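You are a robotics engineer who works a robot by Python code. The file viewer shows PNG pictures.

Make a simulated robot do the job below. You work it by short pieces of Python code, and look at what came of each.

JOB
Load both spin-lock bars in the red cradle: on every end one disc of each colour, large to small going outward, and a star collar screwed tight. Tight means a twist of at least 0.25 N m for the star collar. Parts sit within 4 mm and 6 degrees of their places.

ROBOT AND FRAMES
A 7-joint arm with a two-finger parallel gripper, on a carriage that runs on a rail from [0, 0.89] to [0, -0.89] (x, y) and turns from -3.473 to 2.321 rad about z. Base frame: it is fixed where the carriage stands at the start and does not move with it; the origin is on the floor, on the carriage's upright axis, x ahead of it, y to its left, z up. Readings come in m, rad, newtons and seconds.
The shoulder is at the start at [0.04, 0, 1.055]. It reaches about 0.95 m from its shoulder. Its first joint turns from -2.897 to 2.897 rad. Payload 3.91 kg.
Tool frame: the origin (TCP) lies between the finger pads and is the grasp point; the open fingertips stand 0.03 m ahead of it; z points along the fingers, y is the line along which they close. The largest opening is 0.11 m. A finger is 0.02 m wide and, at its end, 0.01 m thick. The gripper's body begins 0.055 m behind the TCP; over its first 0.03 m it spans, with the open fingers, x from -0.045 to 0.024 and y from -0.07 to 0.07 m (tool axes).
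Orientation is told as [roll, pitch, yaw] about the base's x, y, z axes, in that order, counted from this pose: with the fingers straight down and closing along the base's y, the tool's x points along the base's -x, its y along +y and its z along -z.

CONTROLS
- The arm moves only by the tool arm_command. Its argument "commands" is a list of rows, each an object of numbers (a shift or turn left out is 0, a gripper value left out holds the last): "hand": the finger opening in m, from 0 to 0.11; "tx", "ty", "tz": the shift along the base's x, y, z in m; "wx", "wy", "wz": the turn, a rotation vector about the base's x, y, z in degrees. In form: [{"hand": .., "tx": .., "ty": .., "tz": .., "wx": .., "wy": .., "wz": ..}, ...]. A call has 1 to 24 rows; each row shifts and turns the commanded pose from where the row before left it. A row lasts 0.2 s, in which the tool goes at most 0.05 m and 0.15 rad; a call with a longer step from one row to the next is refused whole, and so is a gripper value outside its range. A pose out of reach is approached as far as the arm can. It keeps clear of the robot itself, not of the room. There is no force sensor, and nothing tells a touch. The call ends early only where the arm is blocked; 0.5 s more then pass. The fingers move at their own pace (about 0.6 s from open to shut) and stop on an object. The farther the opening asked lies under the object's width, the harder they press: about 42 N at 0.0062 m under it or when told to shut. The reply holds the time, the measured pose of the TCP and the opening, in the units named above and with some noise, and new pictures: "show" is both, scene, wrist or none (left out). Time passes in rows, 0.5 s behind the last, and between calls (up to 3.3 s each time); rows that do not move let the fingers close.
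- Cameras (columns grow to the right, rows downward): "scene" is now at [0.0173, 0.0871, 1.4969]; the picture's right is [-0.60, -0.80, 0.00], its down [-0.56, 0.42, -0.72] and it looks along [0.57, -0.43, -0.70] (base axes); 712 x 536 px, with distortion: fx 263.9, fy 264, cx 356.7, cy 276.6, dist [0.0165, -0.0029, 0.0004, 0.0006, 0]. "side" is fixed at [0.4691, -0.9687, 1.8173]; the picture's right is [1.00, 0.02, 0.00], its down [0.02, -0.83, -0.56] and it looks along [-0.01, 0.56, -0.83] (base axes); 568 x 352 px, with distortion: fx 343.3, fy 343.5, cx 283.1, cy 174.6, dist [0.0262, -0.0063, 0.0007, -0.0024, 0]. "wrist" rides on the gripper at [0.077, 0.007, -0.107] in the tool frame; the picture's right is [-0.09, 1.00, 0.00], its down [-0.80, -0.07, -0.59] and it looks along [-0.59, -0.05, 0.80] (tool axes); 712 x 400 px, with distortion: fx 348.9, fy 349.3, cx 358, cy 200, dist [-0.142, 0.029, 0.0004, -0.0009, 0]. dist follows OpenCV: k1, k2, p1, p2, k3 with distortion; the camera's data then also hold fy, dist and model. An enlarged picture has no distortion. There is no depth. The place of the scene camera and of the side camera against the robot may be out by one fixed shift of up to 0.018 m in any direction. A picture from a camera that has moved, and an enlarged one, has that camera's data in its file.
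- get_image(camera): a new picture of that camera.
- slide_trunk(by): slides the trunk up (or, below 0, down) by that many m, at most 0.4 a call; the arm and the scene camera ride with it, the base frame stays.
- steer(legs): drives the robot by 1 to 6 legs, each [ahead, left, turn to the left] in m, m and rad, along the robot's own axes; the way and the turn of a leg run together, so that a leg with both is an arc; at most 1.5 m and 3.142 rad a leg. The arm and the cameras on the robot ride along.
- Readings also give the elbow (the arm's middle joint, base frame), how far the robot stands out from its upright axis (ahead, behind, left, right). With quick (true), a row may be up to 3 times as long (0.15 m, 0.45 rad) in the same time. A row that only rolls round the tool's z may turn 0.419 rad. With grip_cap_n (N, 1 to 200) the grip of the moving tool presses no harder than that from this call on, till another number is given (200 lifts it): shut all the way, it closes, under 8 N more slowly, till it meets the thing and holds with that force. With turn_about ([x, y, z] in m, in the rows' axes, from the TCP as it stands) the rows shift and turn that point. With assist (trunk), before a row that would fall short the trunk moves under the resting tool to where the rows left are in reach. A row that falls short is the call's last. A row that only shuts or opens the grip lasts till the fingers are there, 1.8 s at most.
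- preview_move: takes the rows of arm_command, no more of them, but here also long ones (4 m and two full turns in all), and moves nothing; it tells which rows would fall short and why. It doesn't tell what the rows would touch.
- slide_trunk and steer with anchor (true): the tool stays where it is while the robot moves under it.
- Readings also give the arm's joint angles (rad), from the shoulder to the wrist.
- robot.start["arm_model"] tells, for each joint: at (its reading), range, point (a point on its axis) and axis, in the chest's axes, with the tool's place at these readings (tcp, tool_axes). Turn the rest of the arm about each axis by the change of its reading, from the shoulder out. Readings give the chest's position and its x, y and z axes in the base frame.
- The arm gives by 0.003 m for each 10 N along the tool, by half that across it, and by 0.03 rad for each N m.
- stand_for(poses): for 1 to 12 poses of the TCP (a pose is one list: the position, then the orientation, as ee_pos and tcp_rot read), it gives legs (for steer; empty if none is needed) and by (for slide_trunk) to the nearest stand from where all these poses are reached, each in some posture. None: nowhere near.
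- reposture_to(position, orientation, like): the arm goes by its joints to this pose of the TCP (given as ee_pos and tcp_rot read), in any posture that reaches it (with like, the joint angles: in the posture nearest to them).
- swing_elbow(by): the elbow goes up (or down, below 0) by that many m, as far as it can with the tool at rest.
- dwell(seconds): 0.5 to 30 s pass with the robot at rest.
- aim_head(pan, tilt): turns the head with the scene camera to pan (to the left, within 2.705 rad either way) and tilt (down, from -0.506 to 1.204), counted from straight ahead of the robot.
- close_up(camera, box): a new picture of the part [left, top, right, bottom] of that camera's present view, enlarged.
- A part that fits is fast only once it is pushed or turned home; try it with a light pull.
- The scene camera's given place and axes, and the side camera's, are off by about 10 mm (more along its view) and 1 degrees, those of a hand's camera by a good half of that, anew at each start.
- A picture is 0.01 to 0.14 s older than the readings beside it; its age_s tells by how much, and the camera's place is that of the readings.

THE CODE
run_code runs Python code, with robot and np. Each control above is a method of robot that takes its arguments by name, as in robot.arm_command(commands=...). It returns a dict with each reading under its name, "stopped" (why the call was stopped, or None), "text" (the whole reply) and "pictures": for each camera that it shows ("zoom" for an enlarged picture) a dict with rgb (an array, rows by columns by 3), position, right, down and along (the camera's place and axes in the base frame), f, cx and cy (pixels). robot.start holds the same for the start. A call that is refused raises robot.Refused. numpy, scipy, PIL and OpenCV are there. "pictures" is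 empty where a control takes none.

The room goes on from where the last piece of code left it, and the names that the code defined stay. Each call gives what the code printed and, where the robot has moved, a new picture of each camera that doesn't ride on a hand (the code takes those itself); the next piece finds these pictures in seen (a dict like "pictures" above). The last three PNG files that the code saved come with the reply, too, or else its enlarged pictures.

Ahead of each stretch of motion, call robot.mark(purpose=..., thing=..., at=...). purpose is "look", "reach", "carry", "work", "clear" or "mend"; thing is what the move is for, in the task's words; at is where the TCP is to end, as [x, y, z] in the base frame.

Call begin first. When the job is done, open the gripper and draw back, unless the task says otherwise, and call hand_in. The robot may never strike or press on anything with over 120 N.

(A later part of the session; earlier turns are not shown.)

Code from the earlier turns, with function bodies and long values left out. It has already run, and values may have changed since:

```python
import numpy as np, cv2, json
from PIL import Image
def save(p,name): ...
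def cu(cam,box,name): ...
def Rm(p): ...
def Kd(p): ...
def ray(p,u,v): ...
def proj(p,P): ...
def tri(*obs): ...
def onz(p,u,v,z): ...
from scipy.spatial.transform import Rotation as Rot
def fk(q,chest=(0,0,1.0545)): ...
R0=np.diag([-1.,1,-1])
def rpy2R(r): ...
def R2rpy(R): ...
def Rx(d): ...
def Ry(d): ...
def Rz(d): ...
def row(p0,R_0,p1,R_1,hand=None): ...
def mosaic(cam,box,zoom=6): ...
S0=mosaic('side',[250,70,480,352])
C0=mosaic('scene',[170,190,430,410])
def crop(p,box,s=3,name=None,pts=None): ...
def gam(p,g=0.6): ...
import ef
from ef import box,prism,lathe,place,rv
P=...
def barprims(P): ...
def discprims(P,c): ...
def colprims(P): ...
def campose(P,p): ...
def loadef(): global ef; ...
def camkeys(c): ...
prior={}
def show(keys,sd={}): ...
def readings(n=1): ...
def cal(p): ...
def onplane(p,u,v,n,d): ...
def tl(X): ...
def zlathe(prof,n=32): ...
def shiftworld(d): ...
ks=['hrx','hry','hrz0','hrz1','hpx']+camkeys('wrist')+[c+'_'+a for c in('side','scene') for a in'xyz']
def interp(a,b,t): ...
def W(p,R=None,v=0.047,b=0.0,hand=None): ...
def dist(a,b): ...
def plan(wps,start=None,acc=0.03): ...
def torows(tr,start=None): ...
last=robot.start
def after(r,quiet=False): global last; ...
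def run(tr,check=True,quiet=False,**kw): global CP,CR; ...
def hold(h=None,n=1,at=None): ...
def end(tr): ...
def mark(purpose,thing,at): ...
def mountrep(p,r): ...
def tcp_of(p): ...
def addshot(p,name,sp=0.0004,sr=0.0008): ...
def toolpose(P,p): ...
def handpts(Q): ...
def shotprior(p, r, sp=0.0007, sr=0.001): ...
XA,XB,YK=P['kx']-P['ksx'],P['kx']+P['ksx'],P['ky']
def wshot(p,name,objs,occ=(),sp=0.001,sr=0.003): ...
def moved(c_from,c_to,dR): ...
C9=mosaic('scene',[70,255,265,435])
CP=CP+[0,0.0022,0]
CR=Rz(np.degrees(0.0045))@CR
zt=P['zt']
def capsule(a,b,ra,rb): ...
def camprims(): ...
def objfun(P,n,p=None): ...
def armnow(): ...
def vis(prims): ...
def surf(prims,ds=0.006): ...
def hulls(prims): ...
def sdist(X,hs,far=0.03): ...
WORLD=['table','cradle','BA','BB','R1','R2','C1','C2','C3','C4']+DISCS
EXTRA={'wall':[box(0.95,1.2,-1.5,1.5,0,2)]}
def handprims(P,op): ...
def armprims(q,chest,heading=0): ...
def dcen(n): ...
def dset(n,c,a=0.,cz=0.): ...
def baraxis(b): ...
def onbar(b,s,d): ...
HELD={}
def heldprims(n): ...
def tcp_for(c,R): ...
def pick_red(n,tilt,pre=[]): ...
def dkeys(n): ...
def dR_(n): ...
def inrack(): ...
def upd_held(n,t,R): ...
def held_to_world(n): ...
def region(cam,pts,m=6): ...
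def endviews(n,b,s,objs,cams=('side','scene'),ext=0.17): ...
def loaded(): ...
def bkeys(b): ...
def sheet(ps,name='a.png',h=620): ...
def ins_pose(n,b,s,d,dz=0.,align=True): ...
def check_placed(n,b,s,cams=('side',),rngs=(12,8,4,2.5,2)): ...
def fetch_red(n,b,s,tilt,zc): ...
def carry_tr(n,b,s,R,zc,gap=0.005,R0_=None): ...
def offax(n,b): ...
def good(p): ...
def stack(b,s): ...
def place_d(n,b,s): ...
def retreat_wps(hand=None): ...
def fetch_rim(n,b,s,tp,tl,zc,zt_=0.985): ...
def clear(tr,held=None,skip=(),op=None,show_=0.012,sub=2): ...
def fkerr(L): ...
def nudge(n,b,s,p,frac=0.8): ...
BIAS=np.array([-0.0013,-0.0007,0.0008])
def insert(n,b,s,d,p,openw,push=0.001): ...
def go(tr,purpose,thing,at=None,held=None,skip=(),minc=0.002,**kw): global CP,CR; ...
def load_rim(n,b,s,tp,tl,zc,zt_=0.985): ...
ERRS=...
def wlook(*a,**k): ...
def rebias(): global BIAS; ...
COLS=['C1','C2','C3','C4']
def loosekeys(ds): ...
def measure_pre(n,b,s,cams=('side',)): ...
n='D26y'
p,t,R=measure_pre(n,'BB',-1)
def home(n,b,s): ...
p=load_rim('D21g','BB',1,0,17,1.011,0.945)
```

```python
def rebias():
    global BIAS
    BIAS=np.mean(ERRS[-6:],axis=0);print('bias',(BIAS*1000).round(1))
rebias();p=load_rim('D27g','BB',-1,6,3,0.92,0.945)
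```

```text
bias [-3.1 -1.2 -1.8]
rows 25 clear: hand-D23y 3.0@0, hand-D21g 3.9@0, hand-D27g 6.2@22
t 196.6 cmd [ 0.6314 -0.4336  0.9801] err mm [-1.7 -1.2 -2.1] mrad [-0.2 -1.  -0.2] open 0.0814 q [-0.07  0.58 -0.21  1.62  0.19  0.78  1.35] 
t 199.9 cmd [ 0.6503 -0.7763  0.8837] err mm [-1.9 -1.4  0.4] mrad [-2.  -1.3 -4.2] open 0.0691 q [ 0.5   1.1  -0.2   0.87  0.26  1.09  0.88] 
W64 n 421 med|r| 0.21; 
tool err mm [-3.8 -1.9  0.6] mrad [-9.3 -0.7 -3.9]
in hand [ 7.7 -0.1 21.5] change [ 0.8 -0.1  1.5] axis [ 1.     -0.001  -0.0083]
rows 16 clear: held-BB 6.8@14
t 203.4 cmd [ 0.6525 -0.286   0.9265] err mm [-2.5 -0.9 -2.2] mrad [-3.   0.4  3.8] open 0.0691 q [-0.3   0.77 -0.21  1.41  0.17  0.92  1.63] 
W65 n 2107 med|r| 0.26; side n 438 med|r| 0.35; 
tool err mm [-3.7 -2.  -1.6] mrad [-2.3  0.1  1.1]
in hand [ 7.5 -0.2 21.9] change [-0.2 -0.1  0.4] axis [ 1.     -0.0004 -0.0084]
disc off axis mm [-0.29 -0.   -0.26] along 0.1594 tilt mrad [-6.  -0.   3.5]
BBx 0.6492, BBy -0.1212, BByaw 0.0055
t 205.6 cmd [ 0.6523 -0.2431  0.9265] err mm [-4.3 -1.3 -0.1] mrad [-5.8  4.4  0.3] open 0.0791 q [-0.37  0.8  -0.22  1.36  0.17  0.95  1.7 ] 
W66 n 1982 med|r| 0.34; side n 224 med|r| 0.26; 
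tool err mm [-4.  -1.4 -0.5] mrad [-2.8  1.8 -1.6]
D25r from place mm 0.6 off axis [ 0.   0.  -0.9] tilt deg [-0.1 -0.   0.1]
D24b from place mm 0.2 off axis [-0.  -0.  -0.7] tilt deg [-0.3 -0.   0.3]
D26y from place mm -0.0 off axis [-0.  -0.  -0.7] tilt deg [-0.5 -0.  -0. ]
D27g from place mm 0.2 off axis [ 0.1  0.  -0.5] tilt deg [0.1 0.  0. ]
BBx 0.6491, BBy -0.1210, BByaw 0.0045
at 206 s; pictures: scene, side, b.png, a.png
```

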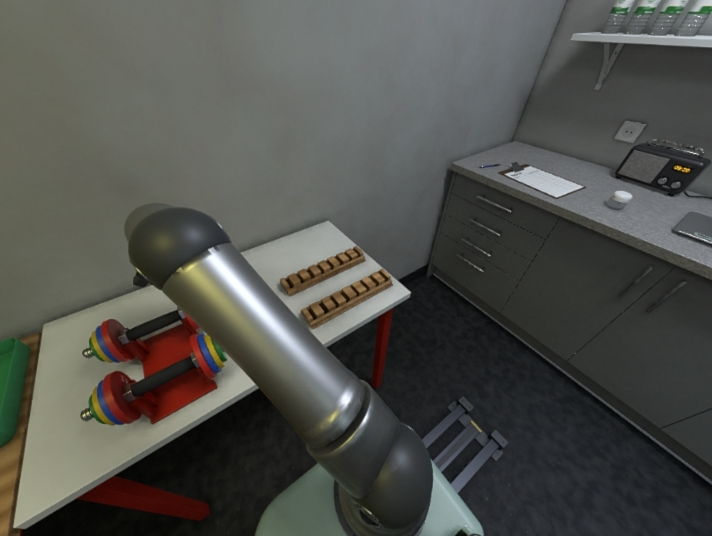

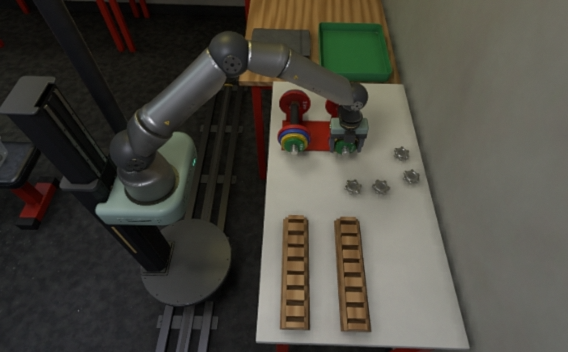

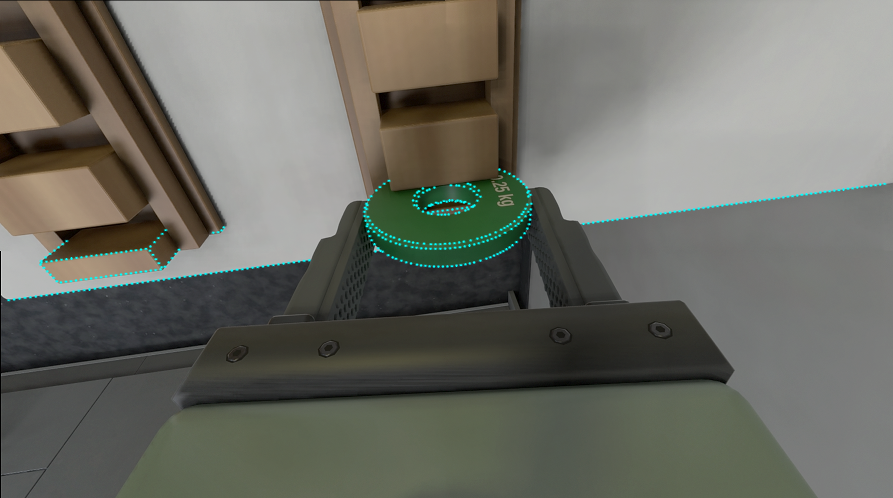

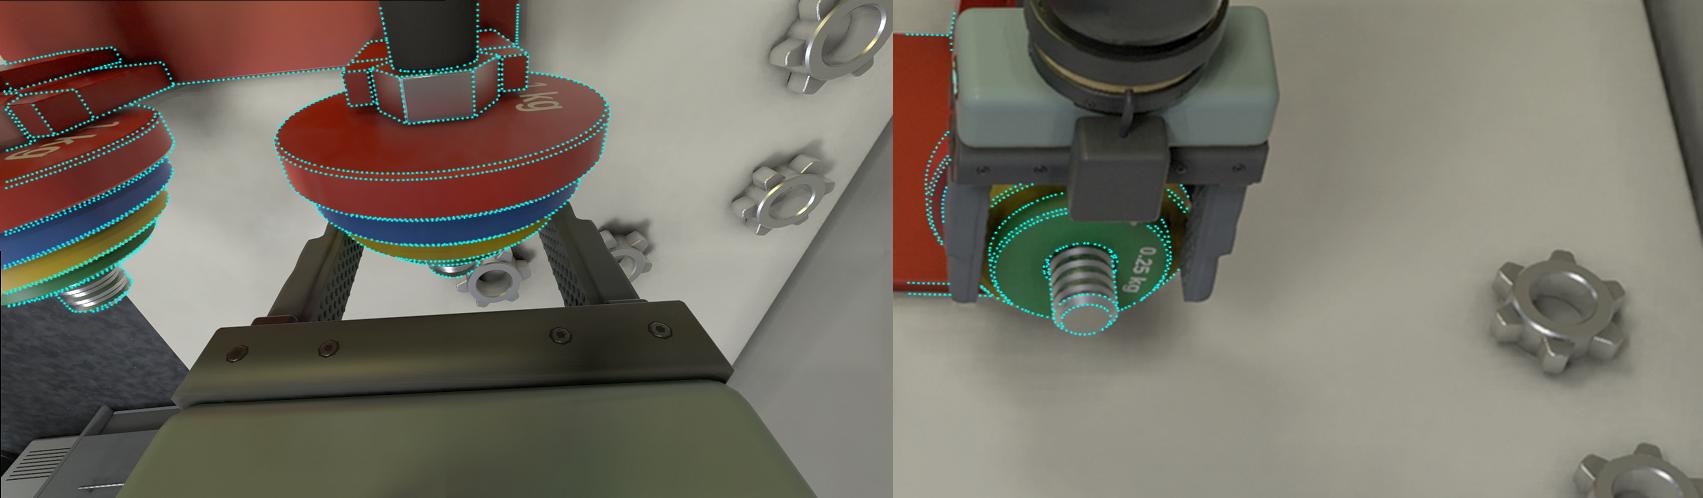

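```python
def unwrap(p,b,s,d0=0.074,d1=0.149,r=0.0123):
    c,a=baraxis(b);o,R=campose(P,p);v=o-c;v-=(v@a)*a;v/=np.linalg.norm(v);u=np.cross(a*s,v)
    th=np.radians(np.linspace(-70,70,141));ds=np.arange(d0,d1,0.0001)
    X=c+s*ds[None,:,None]*a+r*(np.cos(th)[:,None,None]*v+np.sin(th)[:,None,None]*u)
    uv=ef.pj(p,o,R,X.reshape(-1,3)).reshape(len(th),len(ds),2).astype(np.float32)
    return cv2.remap(np.asarray(p['rgb']),uv[...,0],uv[...,1],cv2.INTER_CUBIC),th,ds
ims=[]
for p,b,s in[(C9,'BA',1),(C9,'BA',-1),(C9,'BB',1),(C9,'BB',-1)]:
    im,th,ds=unwrap(p,b,s);ims.append(im);g=im.astype(float).mean(2)[:,30:-50];g-=g.mean(1,keepdims=True);x=ds[30:-50]
    ps=np.arange(0.003,0.008,0.00002);F=np.exp(-2j*np.pi*x[:,None]/ps[None]);A_=g@F;i=np.abs(A_).sum(0).argmax()
    ph=np.unwrap(np.angle(A_[:,i]));print(b,s,'pitch',ps[i].round(5),'phase slope (turns per turn)',(-np.polyfit(th[30:-30],ph[30:-30],1)[0]).round(2))
Image.fromarray(cv2.resize(np.vstack(ims),None,fx=2,fy=2)).save('a.png')
ST=mosaic('side',[305,10,405,95]);save(gam(ST,.8),'b.png')
CT=mosaic('scene',[0,325,80,460]);save(gam(CT,.8),'c.png')
```

```text
BA 1 pitch 0.003 phase slope (turns per turn) -2.3
BA -1 pitch 0.003 phase slope (turns per turn) -2.44
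BB 1 pitch 0.003 phase slope (turns per turn) 0.5
BB -1 pitch 0.003 phase slope (turns per turn) 0.18
at 206 s; pictures: a.png, b.png, c.png
```

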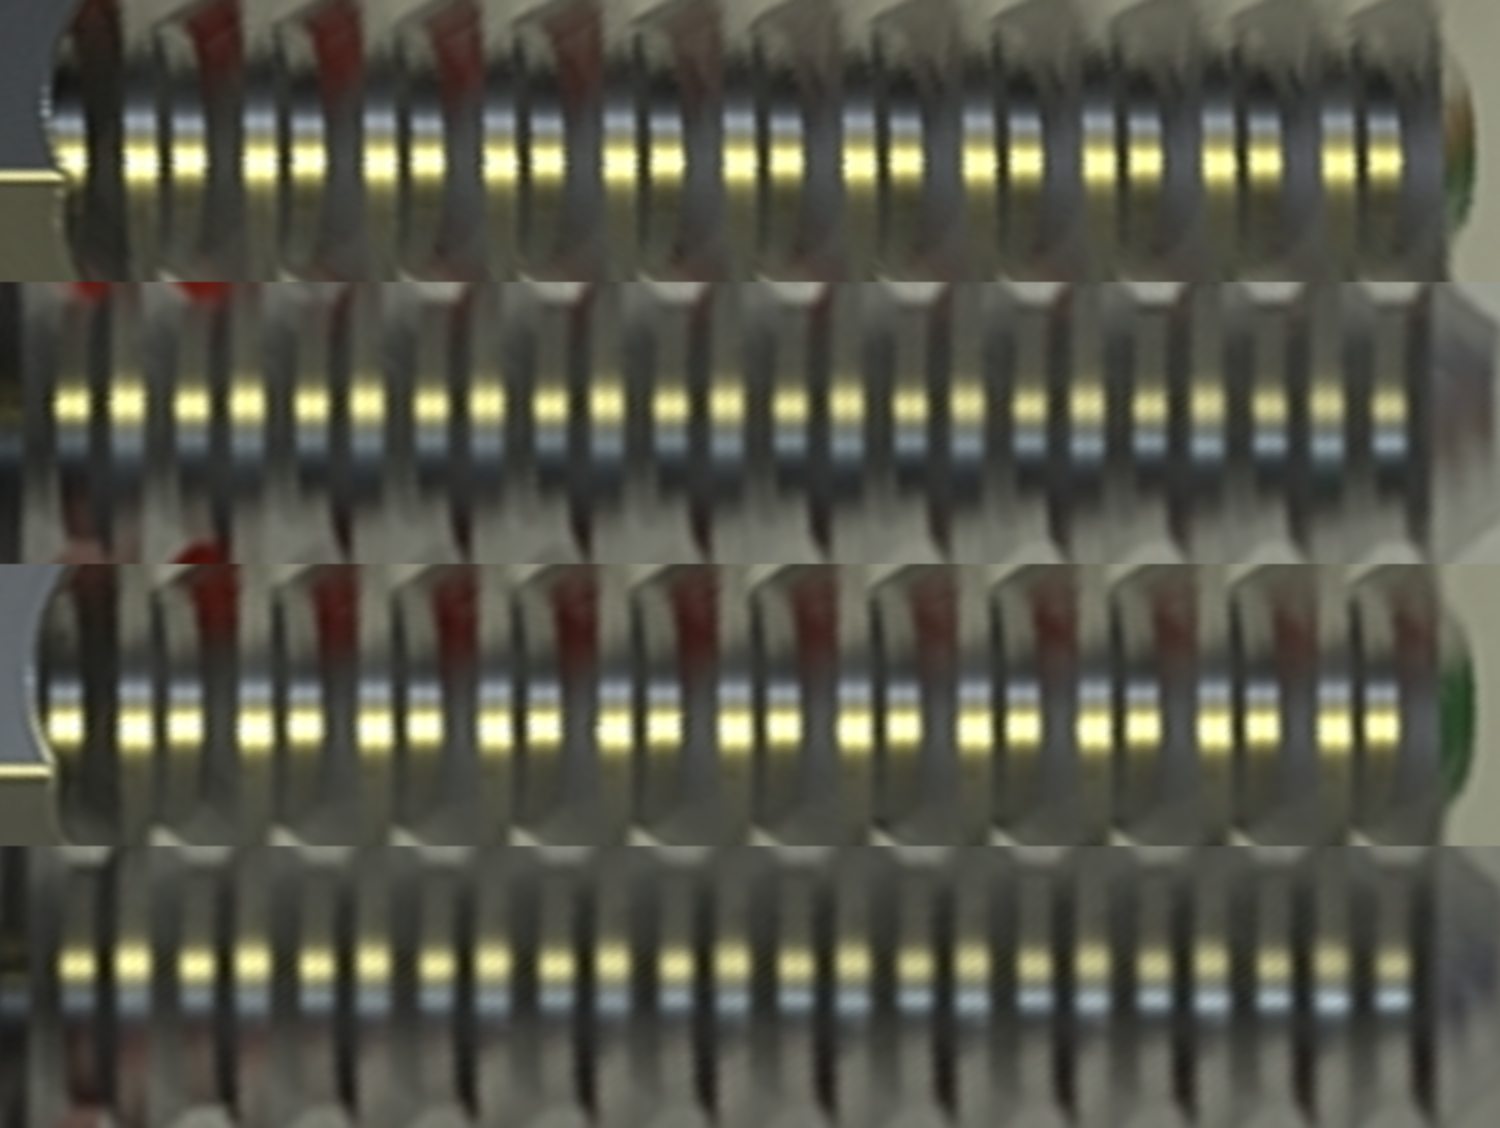

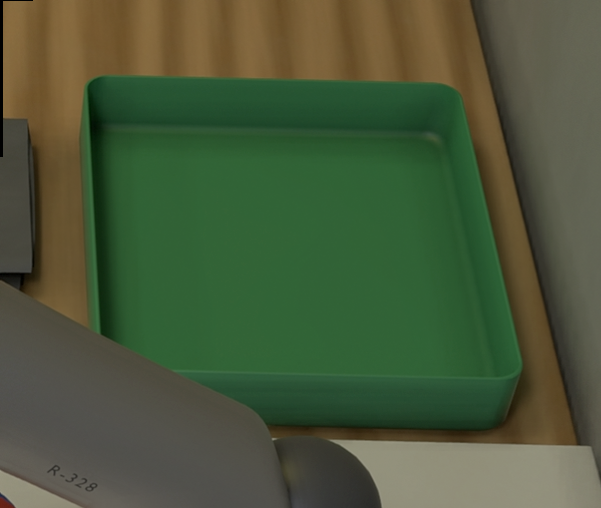

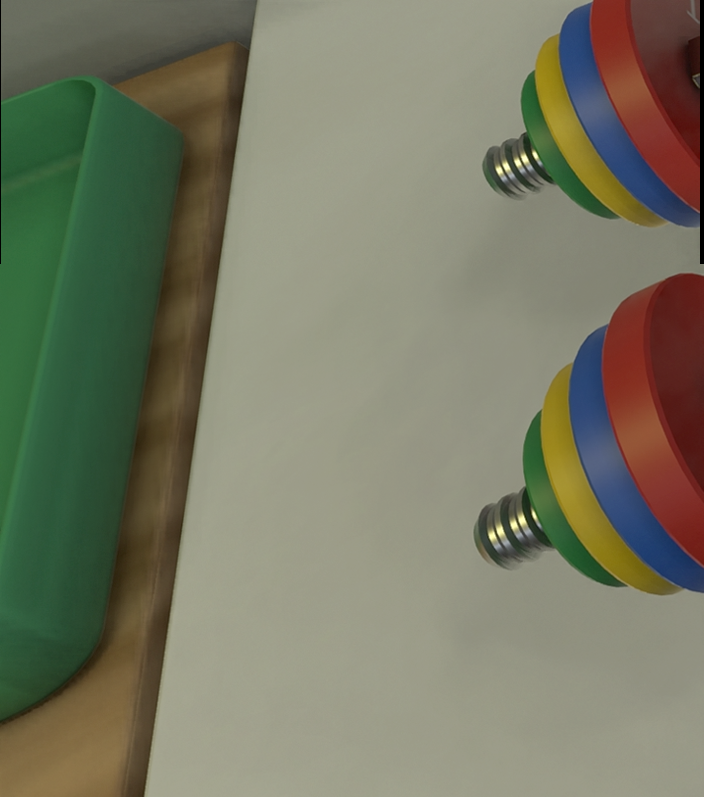

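```python
CT.update(shot='sC9',pivot=C9['pivot']);st_,ct_,s0_,c0_=cal(ST),cal(CT),cal(S0),cal(C0)
def plane(p,a,b):
    o,u=ray(p,*a);_,v=ray(p,*b);n=np.cross(u,v);n/=np.linalg.norm(n);return n,n@o
def line2(p1,p2,xs=(0.65,0.88)):return [np.linalg.solve(np.array([p1[0],p2[0],[1,0,0]]),[p1[1],p2[1],x]) for x in xs]
print('rim',line2(plane(st_,(190,372),(490,379)),plane(ct_,(90,120),(8,510))))
print('rim (start view)',line2(plane(st_,(190,372),(490,379)),plane(c0_,(45,585),(128,850))))
print('foot',line2(plane(st_,(280,425),(480,430)),plane(ct_,(182,160),(107,620))))
print('wood edge',tri((ct_,237,42),(s0_,907,85)))
for u in[(85,90),(100,335),(521,365),(460,90)]:print(onz(st_,*u,0.866))
sc=cal(dict(robot.start['pictures']['scene'],cam='scene'));sd_=cal(dict(robot.start['pictures']['side'],cam='side'))
print('cloth',tri((sc,201,388),(sd_,293,73)),tri((sc,140,391),(sd_,311,54)))
```

```text
rim [array([0.65  , 0.2128, 0.845 ]), array([0.88  , 0.2148, 0.8436])]
rim (start view) [array([0.65  , 0.2081, 0.8488]), array([0.88  , 0.206 , 0.8507])]
foot [array([0.65  , 0.2065, 0.8053]), array([0.88  , 0.2083, 0.8036])]
wood edge (array([0.9351, 0.1988, 0.7999]), [0.0021716363265957828, 0.0021716363265955963])
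[0.5881 0.5185 0.866 ]
[0.5895 0.2239 0.866 ]
[0.8795 0.2025 0.866 ]
[0.881  0.5299 0.866 ]
cloth (array([0.4699, 0.2349, 0.8128]), [0.004537654622966208, 0.004537654622966291]) (array([0.5492, 0.3589, 0.818 ]), [0.005868315289865749, 0.005868315289865677])
at 206 s; pictures: none, as the robot has not moved
```

```python
EXTRA['tray']=[box(0.585,0.89,0.203,0.535,0.80,0.852)];EXTRA['wood']=[box(0.25,0.95,0.19,1.0,0.77,0.815)]
def Rscrew(s,phi):
    "tool along the bar, pointing at its end s; phi=0: camera on top; phi grows clockwise as the tool looks"
    z=np.array([0,-s,0.]);x=np.array([0,0,1.]);return np.column_stack([x,np.cross(z,x),z])@Rz(phi)
rebias()
cn='C4';cc=np.array([P[cn+'x'],P[cn+'y'],zt]);print('lobes',np.degrees([P[c+'yaw'] for c in COLS])%60)
psi=np.degrees(P[cn+'yaw'])-90;Rp=Rz(psi)@R0;g=cc+[0,0,0.0335]-BIAS
tr1=plan([W(CP+[0,-0.012,0.01],v=0.02,b=0.008),W([CP[0]+0.01,-0.30,0.945],b=0.03,hand=0.07),W(g+[0,0,0.05],Rp,b=0.02),W(g,v=0.018)])
clear(tr1)
e=onbar('BB',-1,P['bL']+0.0335+0.006)-BIAS
rows=[row(CP,CR,g+[0,0,0.05],Rp),row(g+[0,0,0.05],Rp,e+[0,-0.02,0.03],Rscrew(-1,-90)),row(e+[0,-0.02,0.03],Rscrew(-1,-90),e,Rscrew(-1,-90))]+[row(e,Rscrew(-1,a),e,Rscrew(-1,a+22.5)) for a in np.arange(-90,90,22.5)]
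print(robot.preview_move(commands=rows)['text'])
def ik(p,R,q,chest,w=1e-3):
    q=np.array(q,float)
    for _ in range(60):
        t,S,pts,ax=fk(q,chest);e=np.r_[p-t,0.3*Rot.from_matrix(R@S.T).as_rotvec()]
        if np.linalg.norm(e)<1e-5:break
        J=np.vstack([np.cross(ax,t-pts).T,0.3*ax.T]);dq=J.T@np.linalg.solve(J@J.T+w**2*np.eye(6),e);q+=dq*min(1,0.2/np.abs(dq).max())
    return q,np.linalg.norm(e)
def simq(tr,q=None,chest=None):
    q=np.array(last['joint angles']) if q is None else q;chest=last['chest position'] if chest is None else chest;Q=[]
    for p,R,_ in tr:q,e=ik(p,R,q,chest);Q.append(np.r_[q,e])
    return np.array(Q)
tr2=plan([W(g+[0,0,0.05],b=0.02),W(e+[0,-0.03,0.01],Rscrew(-1,-90),b=0.02),W(e)],start=(g,Rp))
Q=simq(tr1+tr2);print(Q[::3].round(2),Q[-1].round(2));print(fk(Q[-1,:7],last['chest position'])[2])
```

```text
bias [-3.7 -1.7 -1.4]
lobes [18.6558 16.0942 51.6608  8.4234]
rows 6 clear: hand-D27g 0.8@0, hand-table 3.5@5, hand-C4 6.7@5, hand-D26y 10.2@0
every row is in reach
[[-0.35  0.78 -0.22  1.36  0.17  0.97  1.67  0.  ]
 [-0.17  0.92 -0.17  1.24  0.16  0.99  1.4   0.  ]
 [-0.16  0.94 -0.17  1.24  0.16  0.98  1.4   0.  ]
 [ 0.04  0.8   0.05  1.44  0.31  0.75  1.01  0.  ]
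 [ 0.39  0.83  0.43  1.57  0.51  0.61  0.45  0.  ]
 [ 0.67  1.02  0.74  1.56  0.6   0.68 -0.02  0.  ]
 [ 0.77  1.26  0.9   1.44  0.57  0.92 -0.33  0.  ]
 [ 0.73  1.47  0.99  1.24  0.51  1.22 -0.53  0.  ]] [ 0.71  1.48  1.    1.25  0.52  1.19 -0.55  0.  ]
[[ 0.0387 -0.391   0.896 ]
 [ 0.0387 -0.391   1.056 ]
 [ 0.1248 -0.465   1.0661]
 [ 0.3479 -0.6148  1.0691]
 [ 0.4593 -0.6028  1.023 ]
 [ 0.6537 -0.5125  0.9046]
 [ 0.6537 -0.4425  0.9046]]
at 206 s; pictures: scene, side
```

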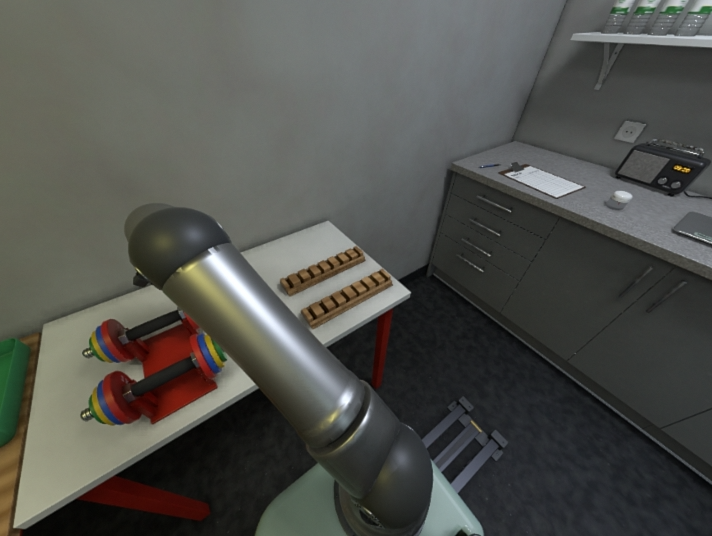

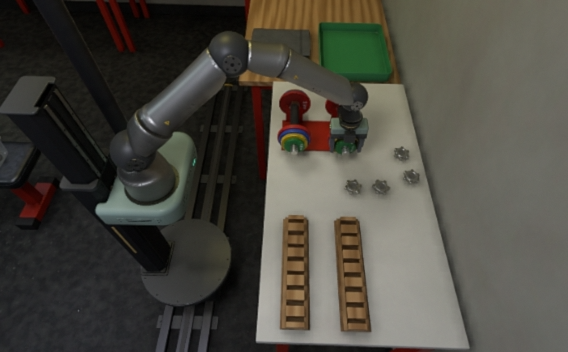

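```python
KR={}
_objfun2=objfun
def kpose(P,n):return np.array([P[n+'x'],P[n+'y'],P[n+'z']]),rv([P[n+'a'],P[n+'b'],P[n+'c']])@KR[n]
def kset(n,c,R):KR[n]=np.array(R);P.update({n+'x':c[0],n+'y':c[1],n+'z':c[2],n+'a':0.,n+'b':0.,n+'c':0.})
def objfun(P,n,p=None):
    if n[0]=='K':return place(colprims(P),*kpose(P,n))
    return _objfun2(P,n,p)
def kkeys(n,sp=0.003,sr=0.05):
    c,R=kpose(P,n);kset(n,c,R)
    for a in'xyz':prior[n+a]=(P[n+a],sp)
    for a in'abc':prior[n+a]=(0,sr)
    return [n+a for a in'xyzabc']
def take_collar(cn):
    n='K'+cn[1];kset(n,[P[cn+'x'],P[cn+'y'],zt],rv([0,0,P[cn+'yaw']])@rv([np.pi/2,0,0]))
    COLS.remove(cn);WORLD.remove(cn);WORLD.append(n);return n
def kheld(n,t,R,say=True):
    c,S=kpose(P,n);HELD.update(n=n,c=R.T@(c-t),R=R.T@S)
    if say:print('collar in hand mm',(HELD['c']*1000).round(1),'axis',(-HELD['R'][:,1]).round(3),'lobe angle',round(lobeang(HELD['R']),1))
def lobeang(S):
    "angle of the nearest lobe from the tool's y, about the tool's z"
    l=S[:,0];return (np.degrees(np.arctan2(-l[0],l[1]))+30)%60-30
def kheldprims():return place(colprims(P),HELD['c'],HELD['R'])
def k_to_world(n):kset(n,CP+BIAS+CR@HELD['c'],CR@HELD['R'])
GRIP=0.0526
tr=plan([W(CP+[0,-0.016,0.010],v=0.02,b=0.008),W([CP[0]+0.01,-0.30,0.935],b=0.03),W(g+[0,0,0.045],Rp,b=0.02,hand=0.07),W(g,v=0.015)]);tr+=hold(None,1,end(tr))
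go(tr+hold(GRIP,1,end(tr)),'reach','star collar')
n=take_collar('C4');ks=kkeys(n);prior.update({n+'z':(zt,0.0002),n+'a':(0,0.003),n+'b':(0,0.003)})
ov=[region('side',[cc+d for d in[(-0.06,-0.04,0),(0.13,0.04,0.05)]],2)];ov[0].update(objs=[n]+COLS,occ=['hand','arm'],name='side')
p,t,R=wlook([n,'R1','R2','table','BB','BA']+COLS+loaded(),ks,others=ov);kheld(n,t,R);sheet([p]+ov)
```

```text
rows 8 clear: hand-C4 -1.8@7, hand-table 3.5@5, hand-D27g 4.3@0, hand-D26y 10.0@0
rows 6 clear: hand-C4 -1.8@5, hand-table 3.5@3
Traceback (most recent call last):
  File "code65", line 27, in <module>
    go(tr+hold(GRIP,1,end(tr)),'reach','star collar')
    ~~^^^^^^^^^^^^^^^^^^^^^^^^^^^^^^^^^^^^^^^^^^^^^^^
  File "code52", line 11, in go
    if c<minc:raise RuntimeError('too close')
              ^^^^^^^^^^^^^^^^^^^^^^^^^^^^^^^
RuntimeError: too close
at 206 s; pictures: none, as the robot has not moved
```

```python
_go=go
def go(tr,purpose,thing,at=None,held=None,skip=(),minc=0.002,tail=[],**kw):
    global CP,CR
    c=clear(tr,held,skip)
    if c<minc:
        s=(CP,CR);CP,CR=tr[1][0],tr[1][1]
        try:c=clear(tr[2:],held,skip,op=[last['opening'],*[h for _,_,h in tr[:2] if h]][-1])
        finally:CP,CR=s
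        if c<minc:raise RuntimeError('too close')
    mark(purpose,thing,tr[-1][0] if at is None else at);return run(tr+tail,**kw)
go(tr,'reach','star collar',tail=hold(GRIP,1,end(tr)))
n=take_collar('C4');ks=kkeys(n);prior.update({n+'z':(zt,0.0002),n+'a':(0,0.003),n+'b':(0,0.003)})
ov=[region('side',[cc+d for d in[(-0.06,-0.04,0),(0.13,0.04,0.05)]],2)];ov[0].update(objs=[n]+COLS,occ=['hand','arm'],name='side')
p,t,R=wlook([n,'R1','R2','table','BB','BA']+COLS+loaded(),ks,others=ov);kheld(n,t,R);sheet([p]+ov)
```

```text
rows 7 clear: hand-table 3.5@5, hand-D27g 4.3@0, hand-C4 6.7@5, hand-D26y 10.0@0
t 207.8 cmd [ 0.6832 -0.345   0.8531] err mm [-4.3 -0.8  0.4] mrad [-9.  -0.3 -0.2] open 0.0573 q [-0.17  0.96 -0.17  1.26  0.16  0.93  1.4 ] 
W67 n 1201 med|r| 0.24; side n 538 med|r| 0.35; 
tool err mm [-4.  -1.6 -1.2] mrad [-10.9  -2.8  -0. ]
collar in hand mm [ 0.3 -0.2 33.8] axis [ 0.011 -0.001  1.   ] lobe angle -0.0
at 208 s; pictures: scene, side, a.png
```

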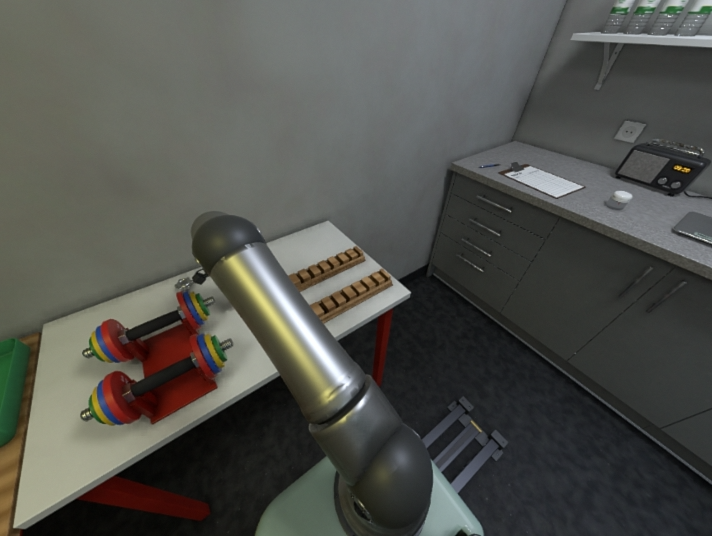

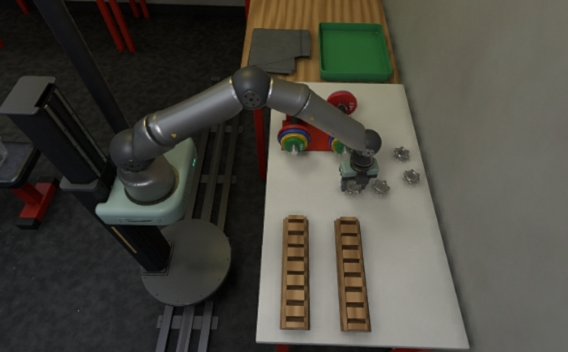

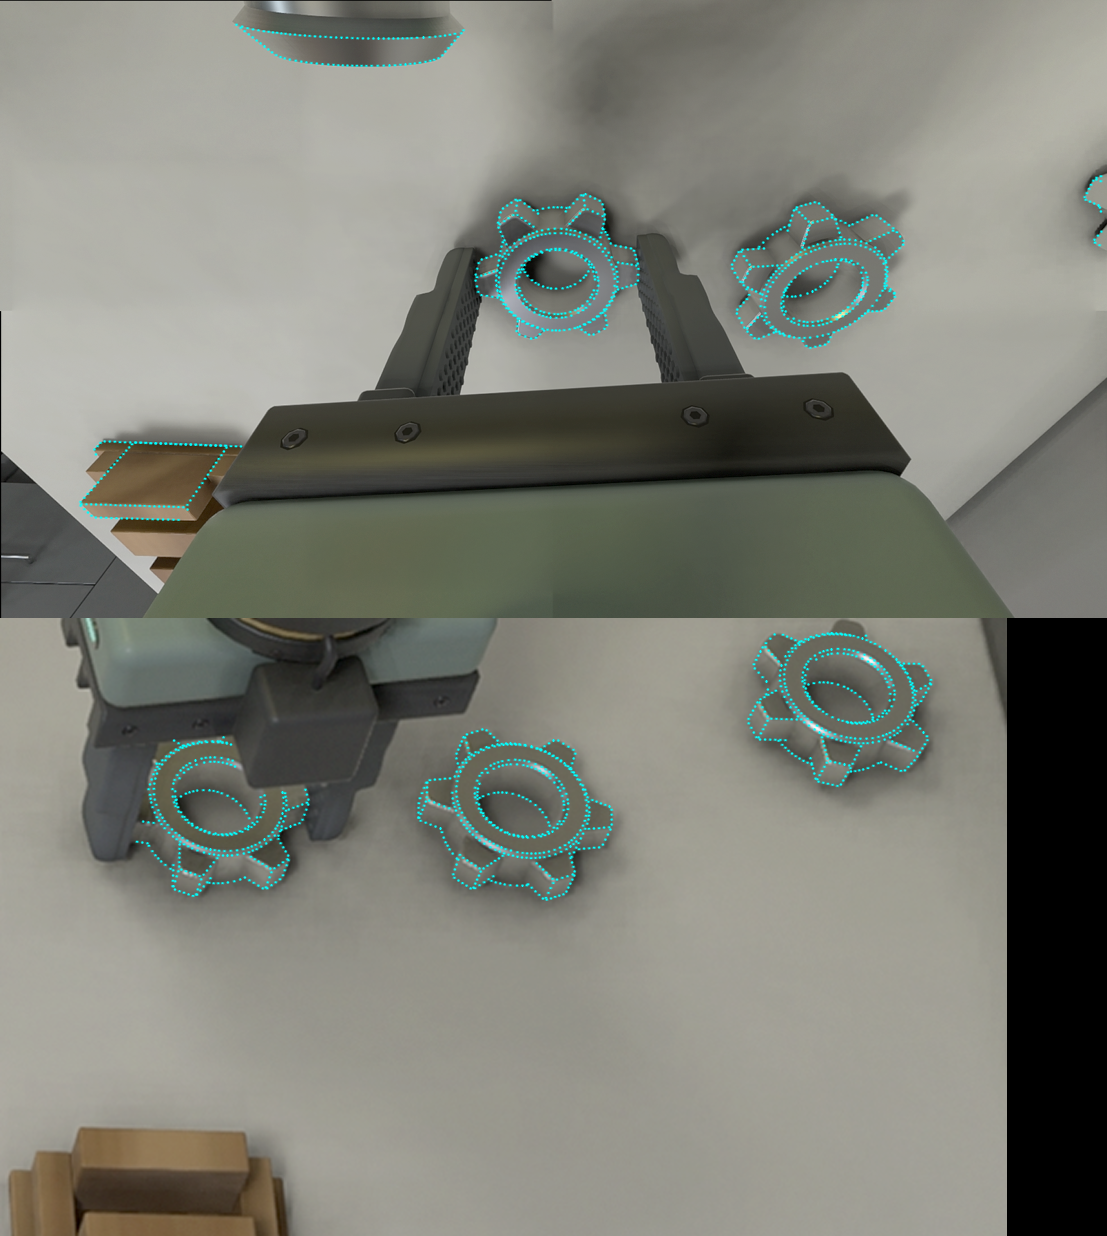

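```python
rebias()
def kcmd(b,s,d,phi,up=0.):
    "commanded pose that puts the held collar's leading face at d on the bar's axis"
    c,a=baraxis(b);R=Rot.align_vectors([a],[[0,1,0]])[0].as_matrix()@Rscrew(s,phi)
    return onbar(b,s,d)+[0,0,up]-R@HELD['c']-BIAS,R
e,Re=kcmd('BB',-1,P['bL']+0.022,-90,0.022)
tr=plan([W(CP+[0,0,0.075],v=0.035,b=0.035),W(e,Re)])
go(tr,'carry','star collar',kcmd('BB',-1,P['bL'],-90)[0],kheldprims(),skip=[n]);print(last['text'])
def armclear(dz=0):
    X=surf(armnow()[1:],0.01)+[0,0,dz];hs={m:hulls(objfun(P,m)) for m in WORLD};hs.update({m:hulls(v) for m,v in EXTRA.items()})
    print('arm clear',{m:round(sdist(X,h,0.05)*1000) for m,h in hs.items() if sdist(X,h,0.05)<0.05})
armclear(-0.022)
```

```text
bias [-4.  -1.6 -1.1]
rows 17 clear: held-table 11.1@0
t 211.7 cmd [ 0.6543 -0.3239  0.9265] err mm [-2.9 -1.8 -1.5] mrad [ 1.2  3.  -5.5] open 0.0573 q [ 0.74  1.43  0.98  1.27  0.55  1.22 -0.54] 
t: 211.7
ee_pos: [0.6514, -0.3257, 0.925]
tcp_rot: [1.572, 0.003, -0.001]
opening: 0.0573
joint angles: [0.742, 1.429, 0.983, 1.271, 0.548, 1.22, -0.536]
elbow: [0.3407, -0.6215, 1.0875]
joints allow a turn about the tool's z of: [3.84, -3.142]
trunk travel left (down, up): [-0.5, 0.09]
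robot x, y, heading: [0.0008, -0.3906, 0.003]
stands out: [0.705, 0.209, 1.492, 0.709]
chest position: [-0.0013, -0.3911, 1.0564]
chest axes: [[1.0, 0.0045, 0.0001], [-0.0045, 1.0, 0.0], [-0.0001, 0.0, 1.0]]
head pan, tilt: [-0.639, 0.773]
arm clear {'table': 46, 'R2': 13}
at 212 s; pictures: scene, side
```

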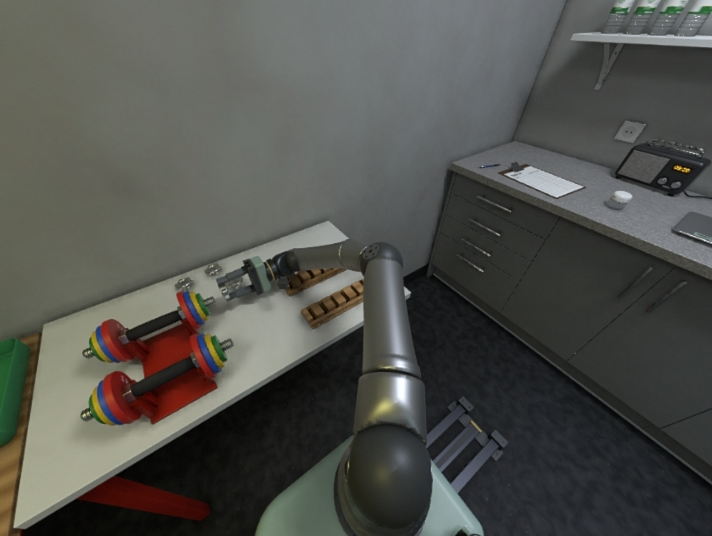

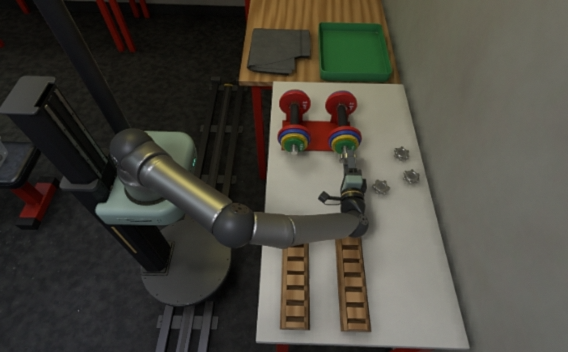

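```python
e,Re=kcmd('BB',-1,P['bL']+0.003,-90)
tr=plan([W(e+[0,-0.006,0],Re,v=0.015,b=0.004),W(e,v=0.006)]);tr+=hold(None,1,end(tr))
go(tr,'carry','star collar',kcmd('BB',-1,P['bL'],-90)[0],kheldprims(),skip=[n])
def kmeasure(n,b,s,cams=('side','scene'),rngs=(12,8,4,2.5,2),sp=0.003,sr=0.05,onaxis=False,pic=True):
    objs=['cradle','BA','BB']+loaded()+COLS+[m for m in WORLD if m[0]=='K']
    c=onbar(b,s,0.075);e=onbar(b,s,0.19);pts=[q+d for q in(c,e) for d in np.vstack([np.eye(3)[[0,2]],-np.eye(3)[[0,2]]])*0.05];ov=[]
    for cam in cams:
        o=region(cam,pts,1)
        if o is not None:o.update(objs=list(objs),occ=['hand','arm'],name=cam);ov.append(o)
    ks=kkeys(n,sp,sr);nb=[d for d in loaded() if (P[d+'y']-YK)*s>0]
    for a,s_ in(('z',0.0003),('p',0.003)):prior[b+a]=(P[b+a],s_)
    p,t,R=wlook(objs+['table'],ks+bkeys(b)+loosekeys(nb),others=ov,rngs=rngs,sr=0.008)
    c,a=baraxis(b);k,S=kpose(P,n);v=k-c;al=v@a;g=stack(b,s)[-1];gf=((dcen(g)-c)@a)*s+P['Tg']/2
    Sb=Rscrew(s,0).T@S;l=Sb[:,0];ang=np.degrees(np.arctan2(-l[0],l[1]))
    p.update(d=al*s,gap=al*s-gf,ang=ang,t=t,R=R,ov=ov)
    print('collar: face at %.4f (%.1f mm past the tip, %.1f mm to the green disc)'%(al*s,(P['bL']-al*s)*1000,(al*s-gf)*1000),'off axis',((v-al*a)*1000).round(1),'tilt deg',np.degrees(np.cross(S[:,1]*s,a)).round(1),'angle %.1f'%ang)
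    kheld(n,t,R);show([b+'x',b+'y',b+'yaw'])
    if pic:sheet([p]+ov,h=520)
    return p
k_to_world(n);p=kmeasure(n,'BB',-1)
```

```text
rows 4 clear: held-BB 5.4@2
t 212.6 cmd [ 0.6543 -0.3049  0.9045] err mm [-2.1  0.9 -1.5] mrad [ 0.2  5.  -5.5] open 0.0573 q [ 0.71  1.47  0.98  1.27  0.55  1.19 -0.56] 
W68 n 1980 med|r| 0.26; side n 999 med|r| 0.31; sC69 n 1215 med|r| 0.32; 
tool err mm [-4.1 -2.4 -2.9] mrad [-2.4 11.9 -7.8]
collar: face at 0.1525 (-3.8 mm past the tip, 30.3 mm to the green disc) off axis [-0.3 -0.  -1.8] tilt deg [-0.1 -0.  -0.7] angle -89.8
collar in hand mm [ 0.6 -0.1 33.8] axis [0.02  0.003 1.   ] lobe angle -0.5
BBx 0.6493, BBy -0.1209, BByaw 0.0049
at 213 s; pictures: scene, side, a.png
```

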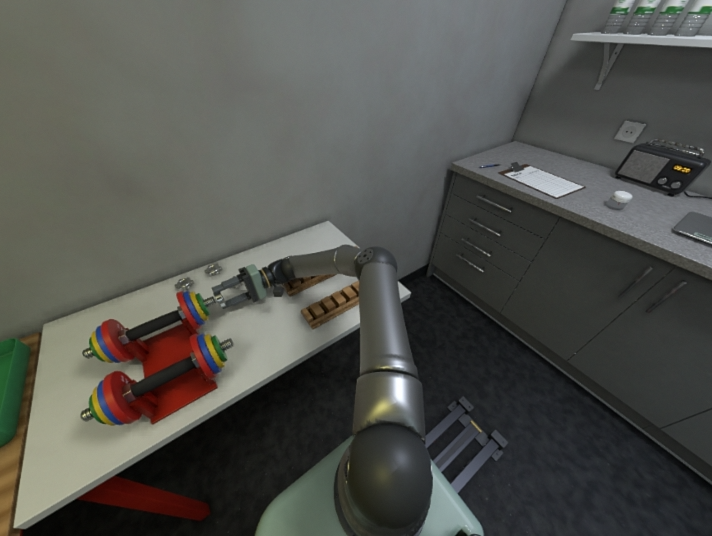

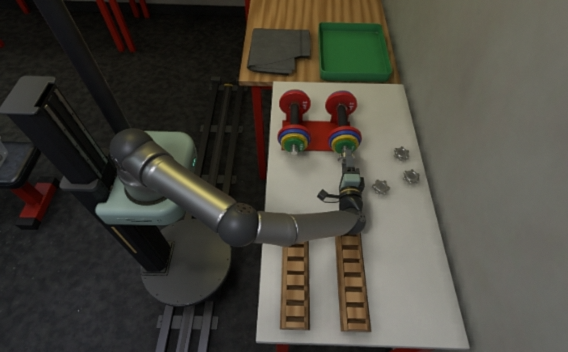

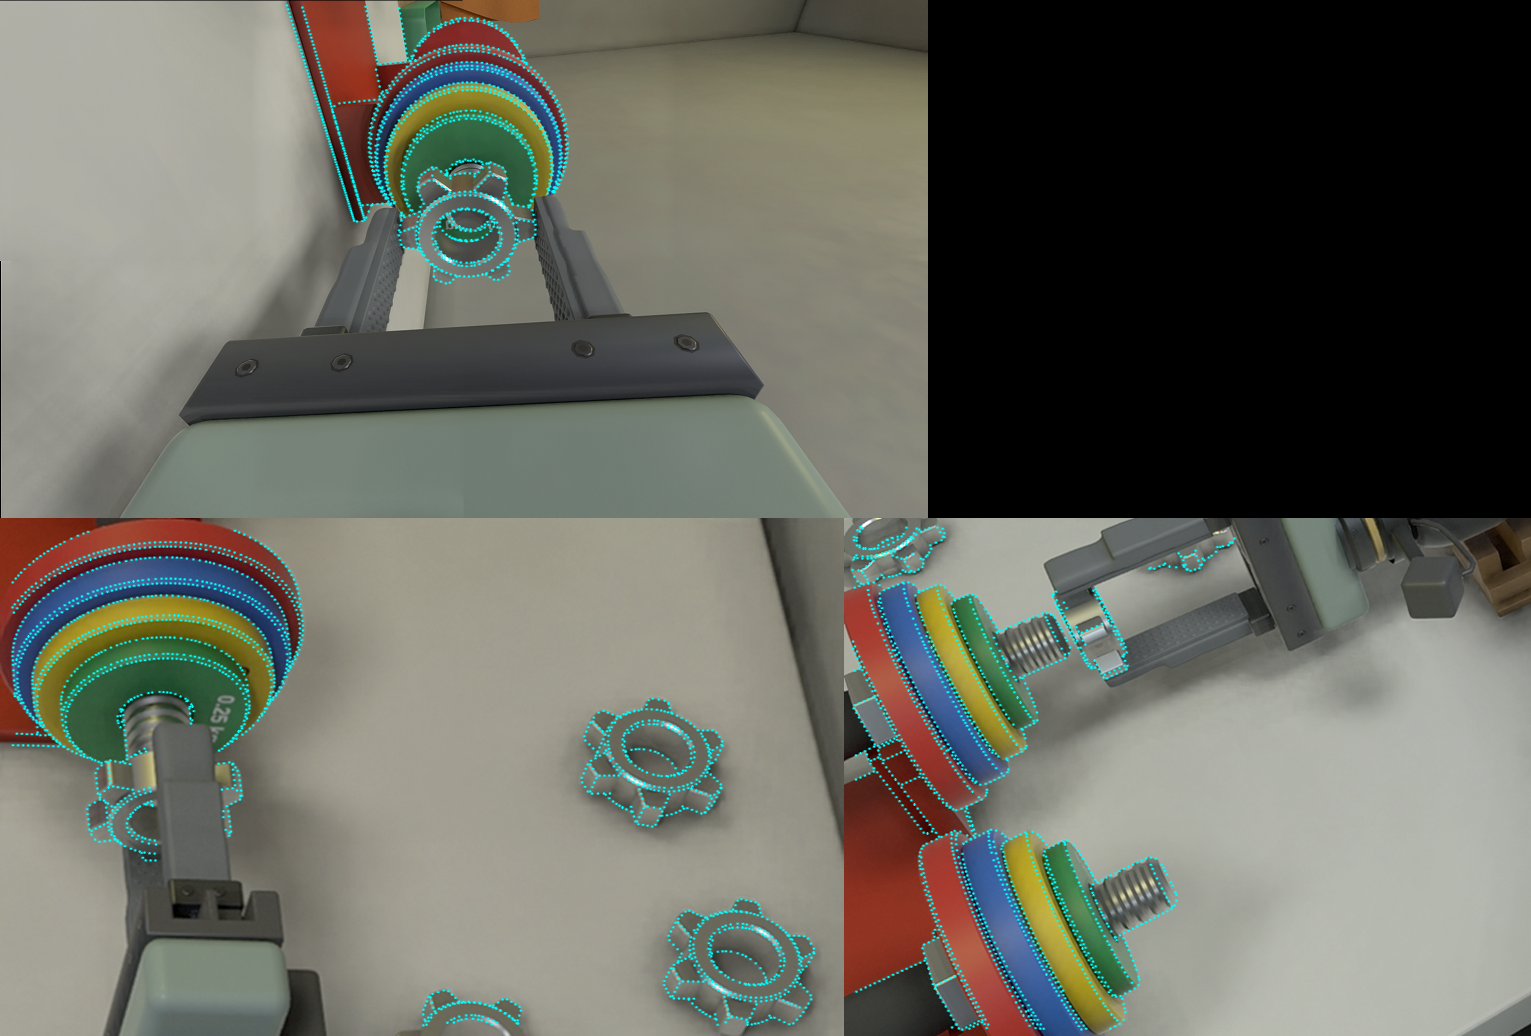

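```python
def kmove(p,n,b,s,d,f=0.75):
    "shift of the commanded pose that brings the measured collar to d on the axis"
    k,S=kpose(P,n);return onbar(b,s,d)-k+(p['err']-BIAS)*(1-f)
mark('work','star collar',CP+kmove(p,n,'BB',-1,P['bL']-0.005))
a1=CP+kmove(p,n,'BB',-1,P['bL']+0.0005);a2=CP+kmove(p,n,'BB',-1,P['bL']-0.005)
tr=plan([W(a1,v=0.002,b=0.0005),W(a2,v=0.002)]);tr+=hold(None,1,end(tr));run(tr)
B0=BIAS.copy();BIAS=(BIAS+p['err'])/2;k_to_world(n);p=kmeasure(n,'BB',-1)
```

```text
t 213.9 cmd [ 0.6545 -0.2963  0.9058] err mm [-3.  -2.5 -1.1] mrad [ 0.2  5.  -5.5] open 0.0573 q [ 0.7   1.46  0.98  1.28  0.55  1.17 -0.57] 
W70 n 1985 med|r| 0.27; side n 977 med|r| 0.31; sC71 n 1249 med|r| 0.30; 
tool err mm [-4.6 -3.9 -2.1] mrad [-3.6 13.6 -8.2]
collar: face at 0.1451 (3.6 mm past the tip, 23.0 mm to the green disc) off axis [-0.4 -0.   0.3] tilt deg [-0.  -0.  -0.2] angle -89.9
collar in hand mm [ 0.4 -0.1 34.1] axis [0.012 0.004 1.   ] lobe angle -0.7
BBx 0.6493, BBy -0.1210, BByaw 0.0050
at 214 s; pictures: scene, side, a.png
```

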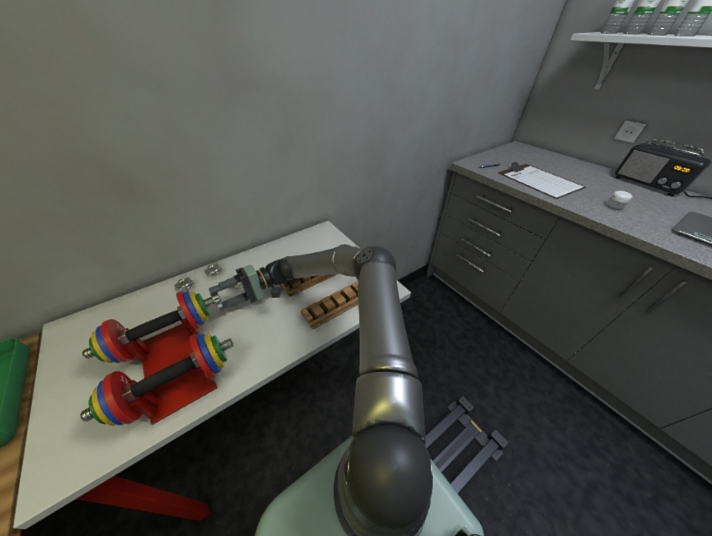

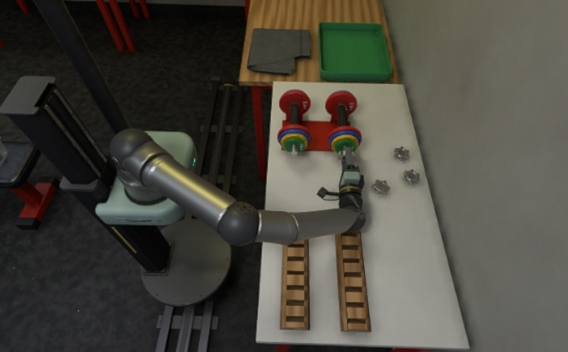

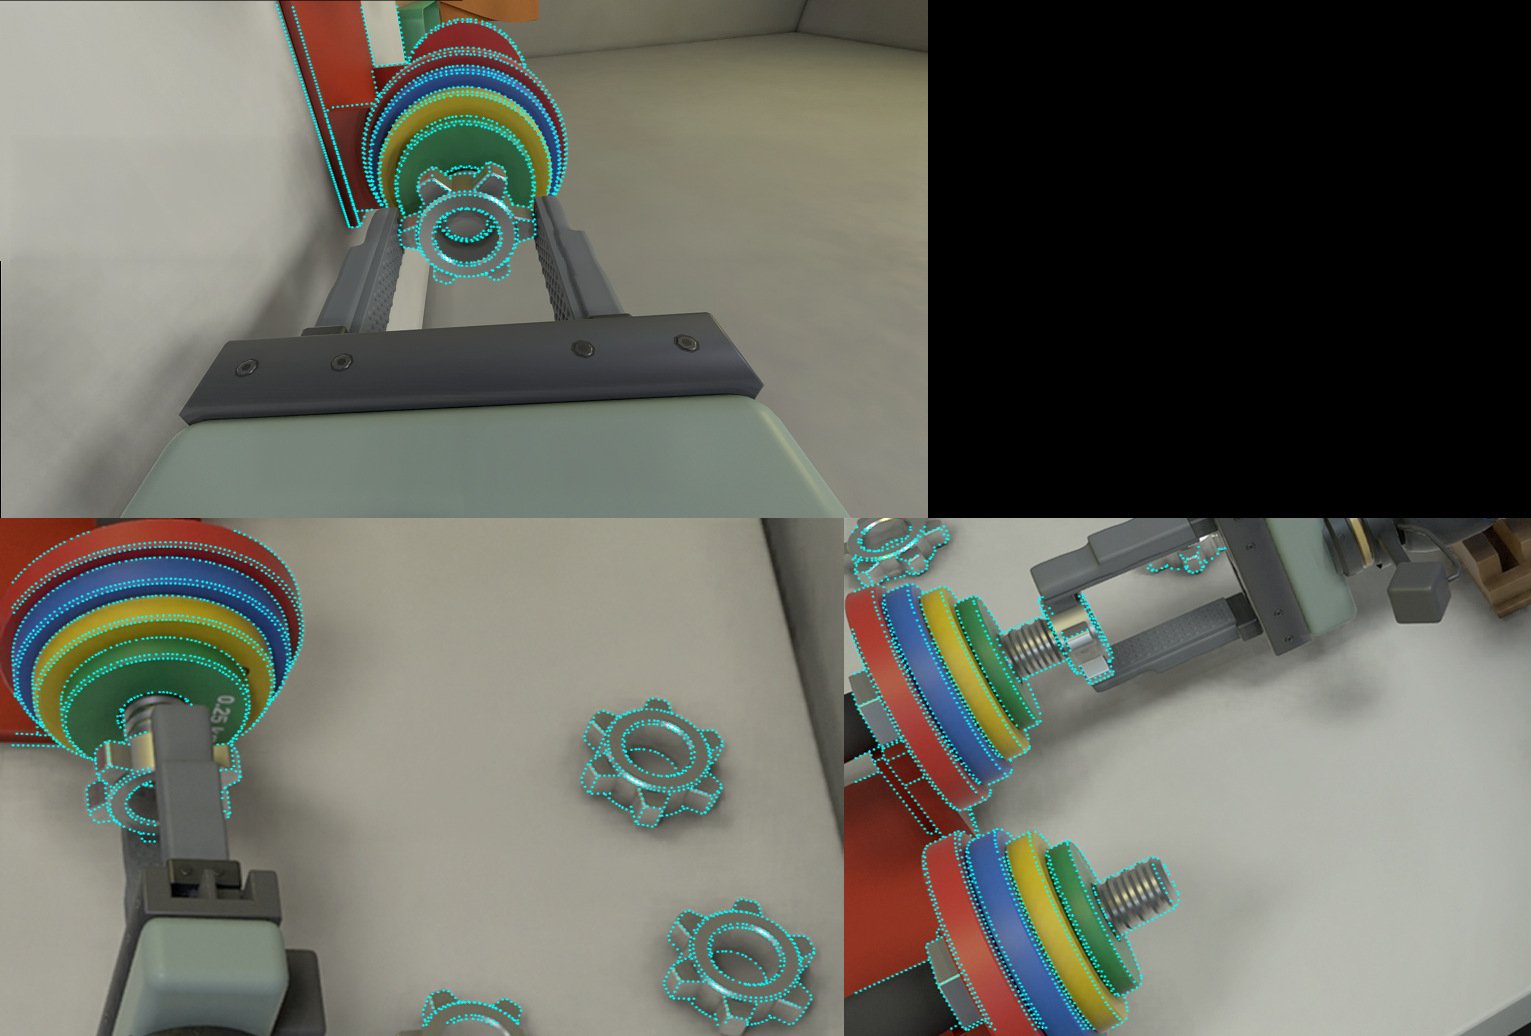

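```python
tr=plan([W(CP+[0.0002,0.003,0],v=0.0015)]);tr+=hold(None,1,end(tr));run(tr)
BIAS=p['err'].copy();k_to_world(n);p=kmeasure(n,'BB',-1,pic=False)
```

```text
t 214.6 cmd [ 0.6547 -0.2933  0.9058] err mm [-3.2 -5.5 -1.1] mrad [ 0.2  5.  -5.5] open 0.0573 q [ 0.7   1.46  0.98  1.28  0.55  1.17 -0.57] 
W72 n 1983 med|r| 0.26; side n 981 med|r| 0.32; sC73 n 1259 med|r| 0.31; 
tool err mm [-4.8 -6.8 -2.1] mrad [-4.1 13.9 -9. ]
collar: face at 0.1450 (3.7 mm past the tip, 22.9 mm to the green disc) off axis [-1.1 -0.   0.3] tilt deg [-0.  -0.   0.1] angle -89.8
collar in hand mm [ 0.4 -0.1 34.1] axis [0.011 0.004 1.   ] lobe angle -0.6
BBx 0.6495, BBy -0.1210, BByaw 0.0082
at 215 s; pictures: scene, side, 992_zoom.png, 993_zoom.png, 994_zoom.png
```

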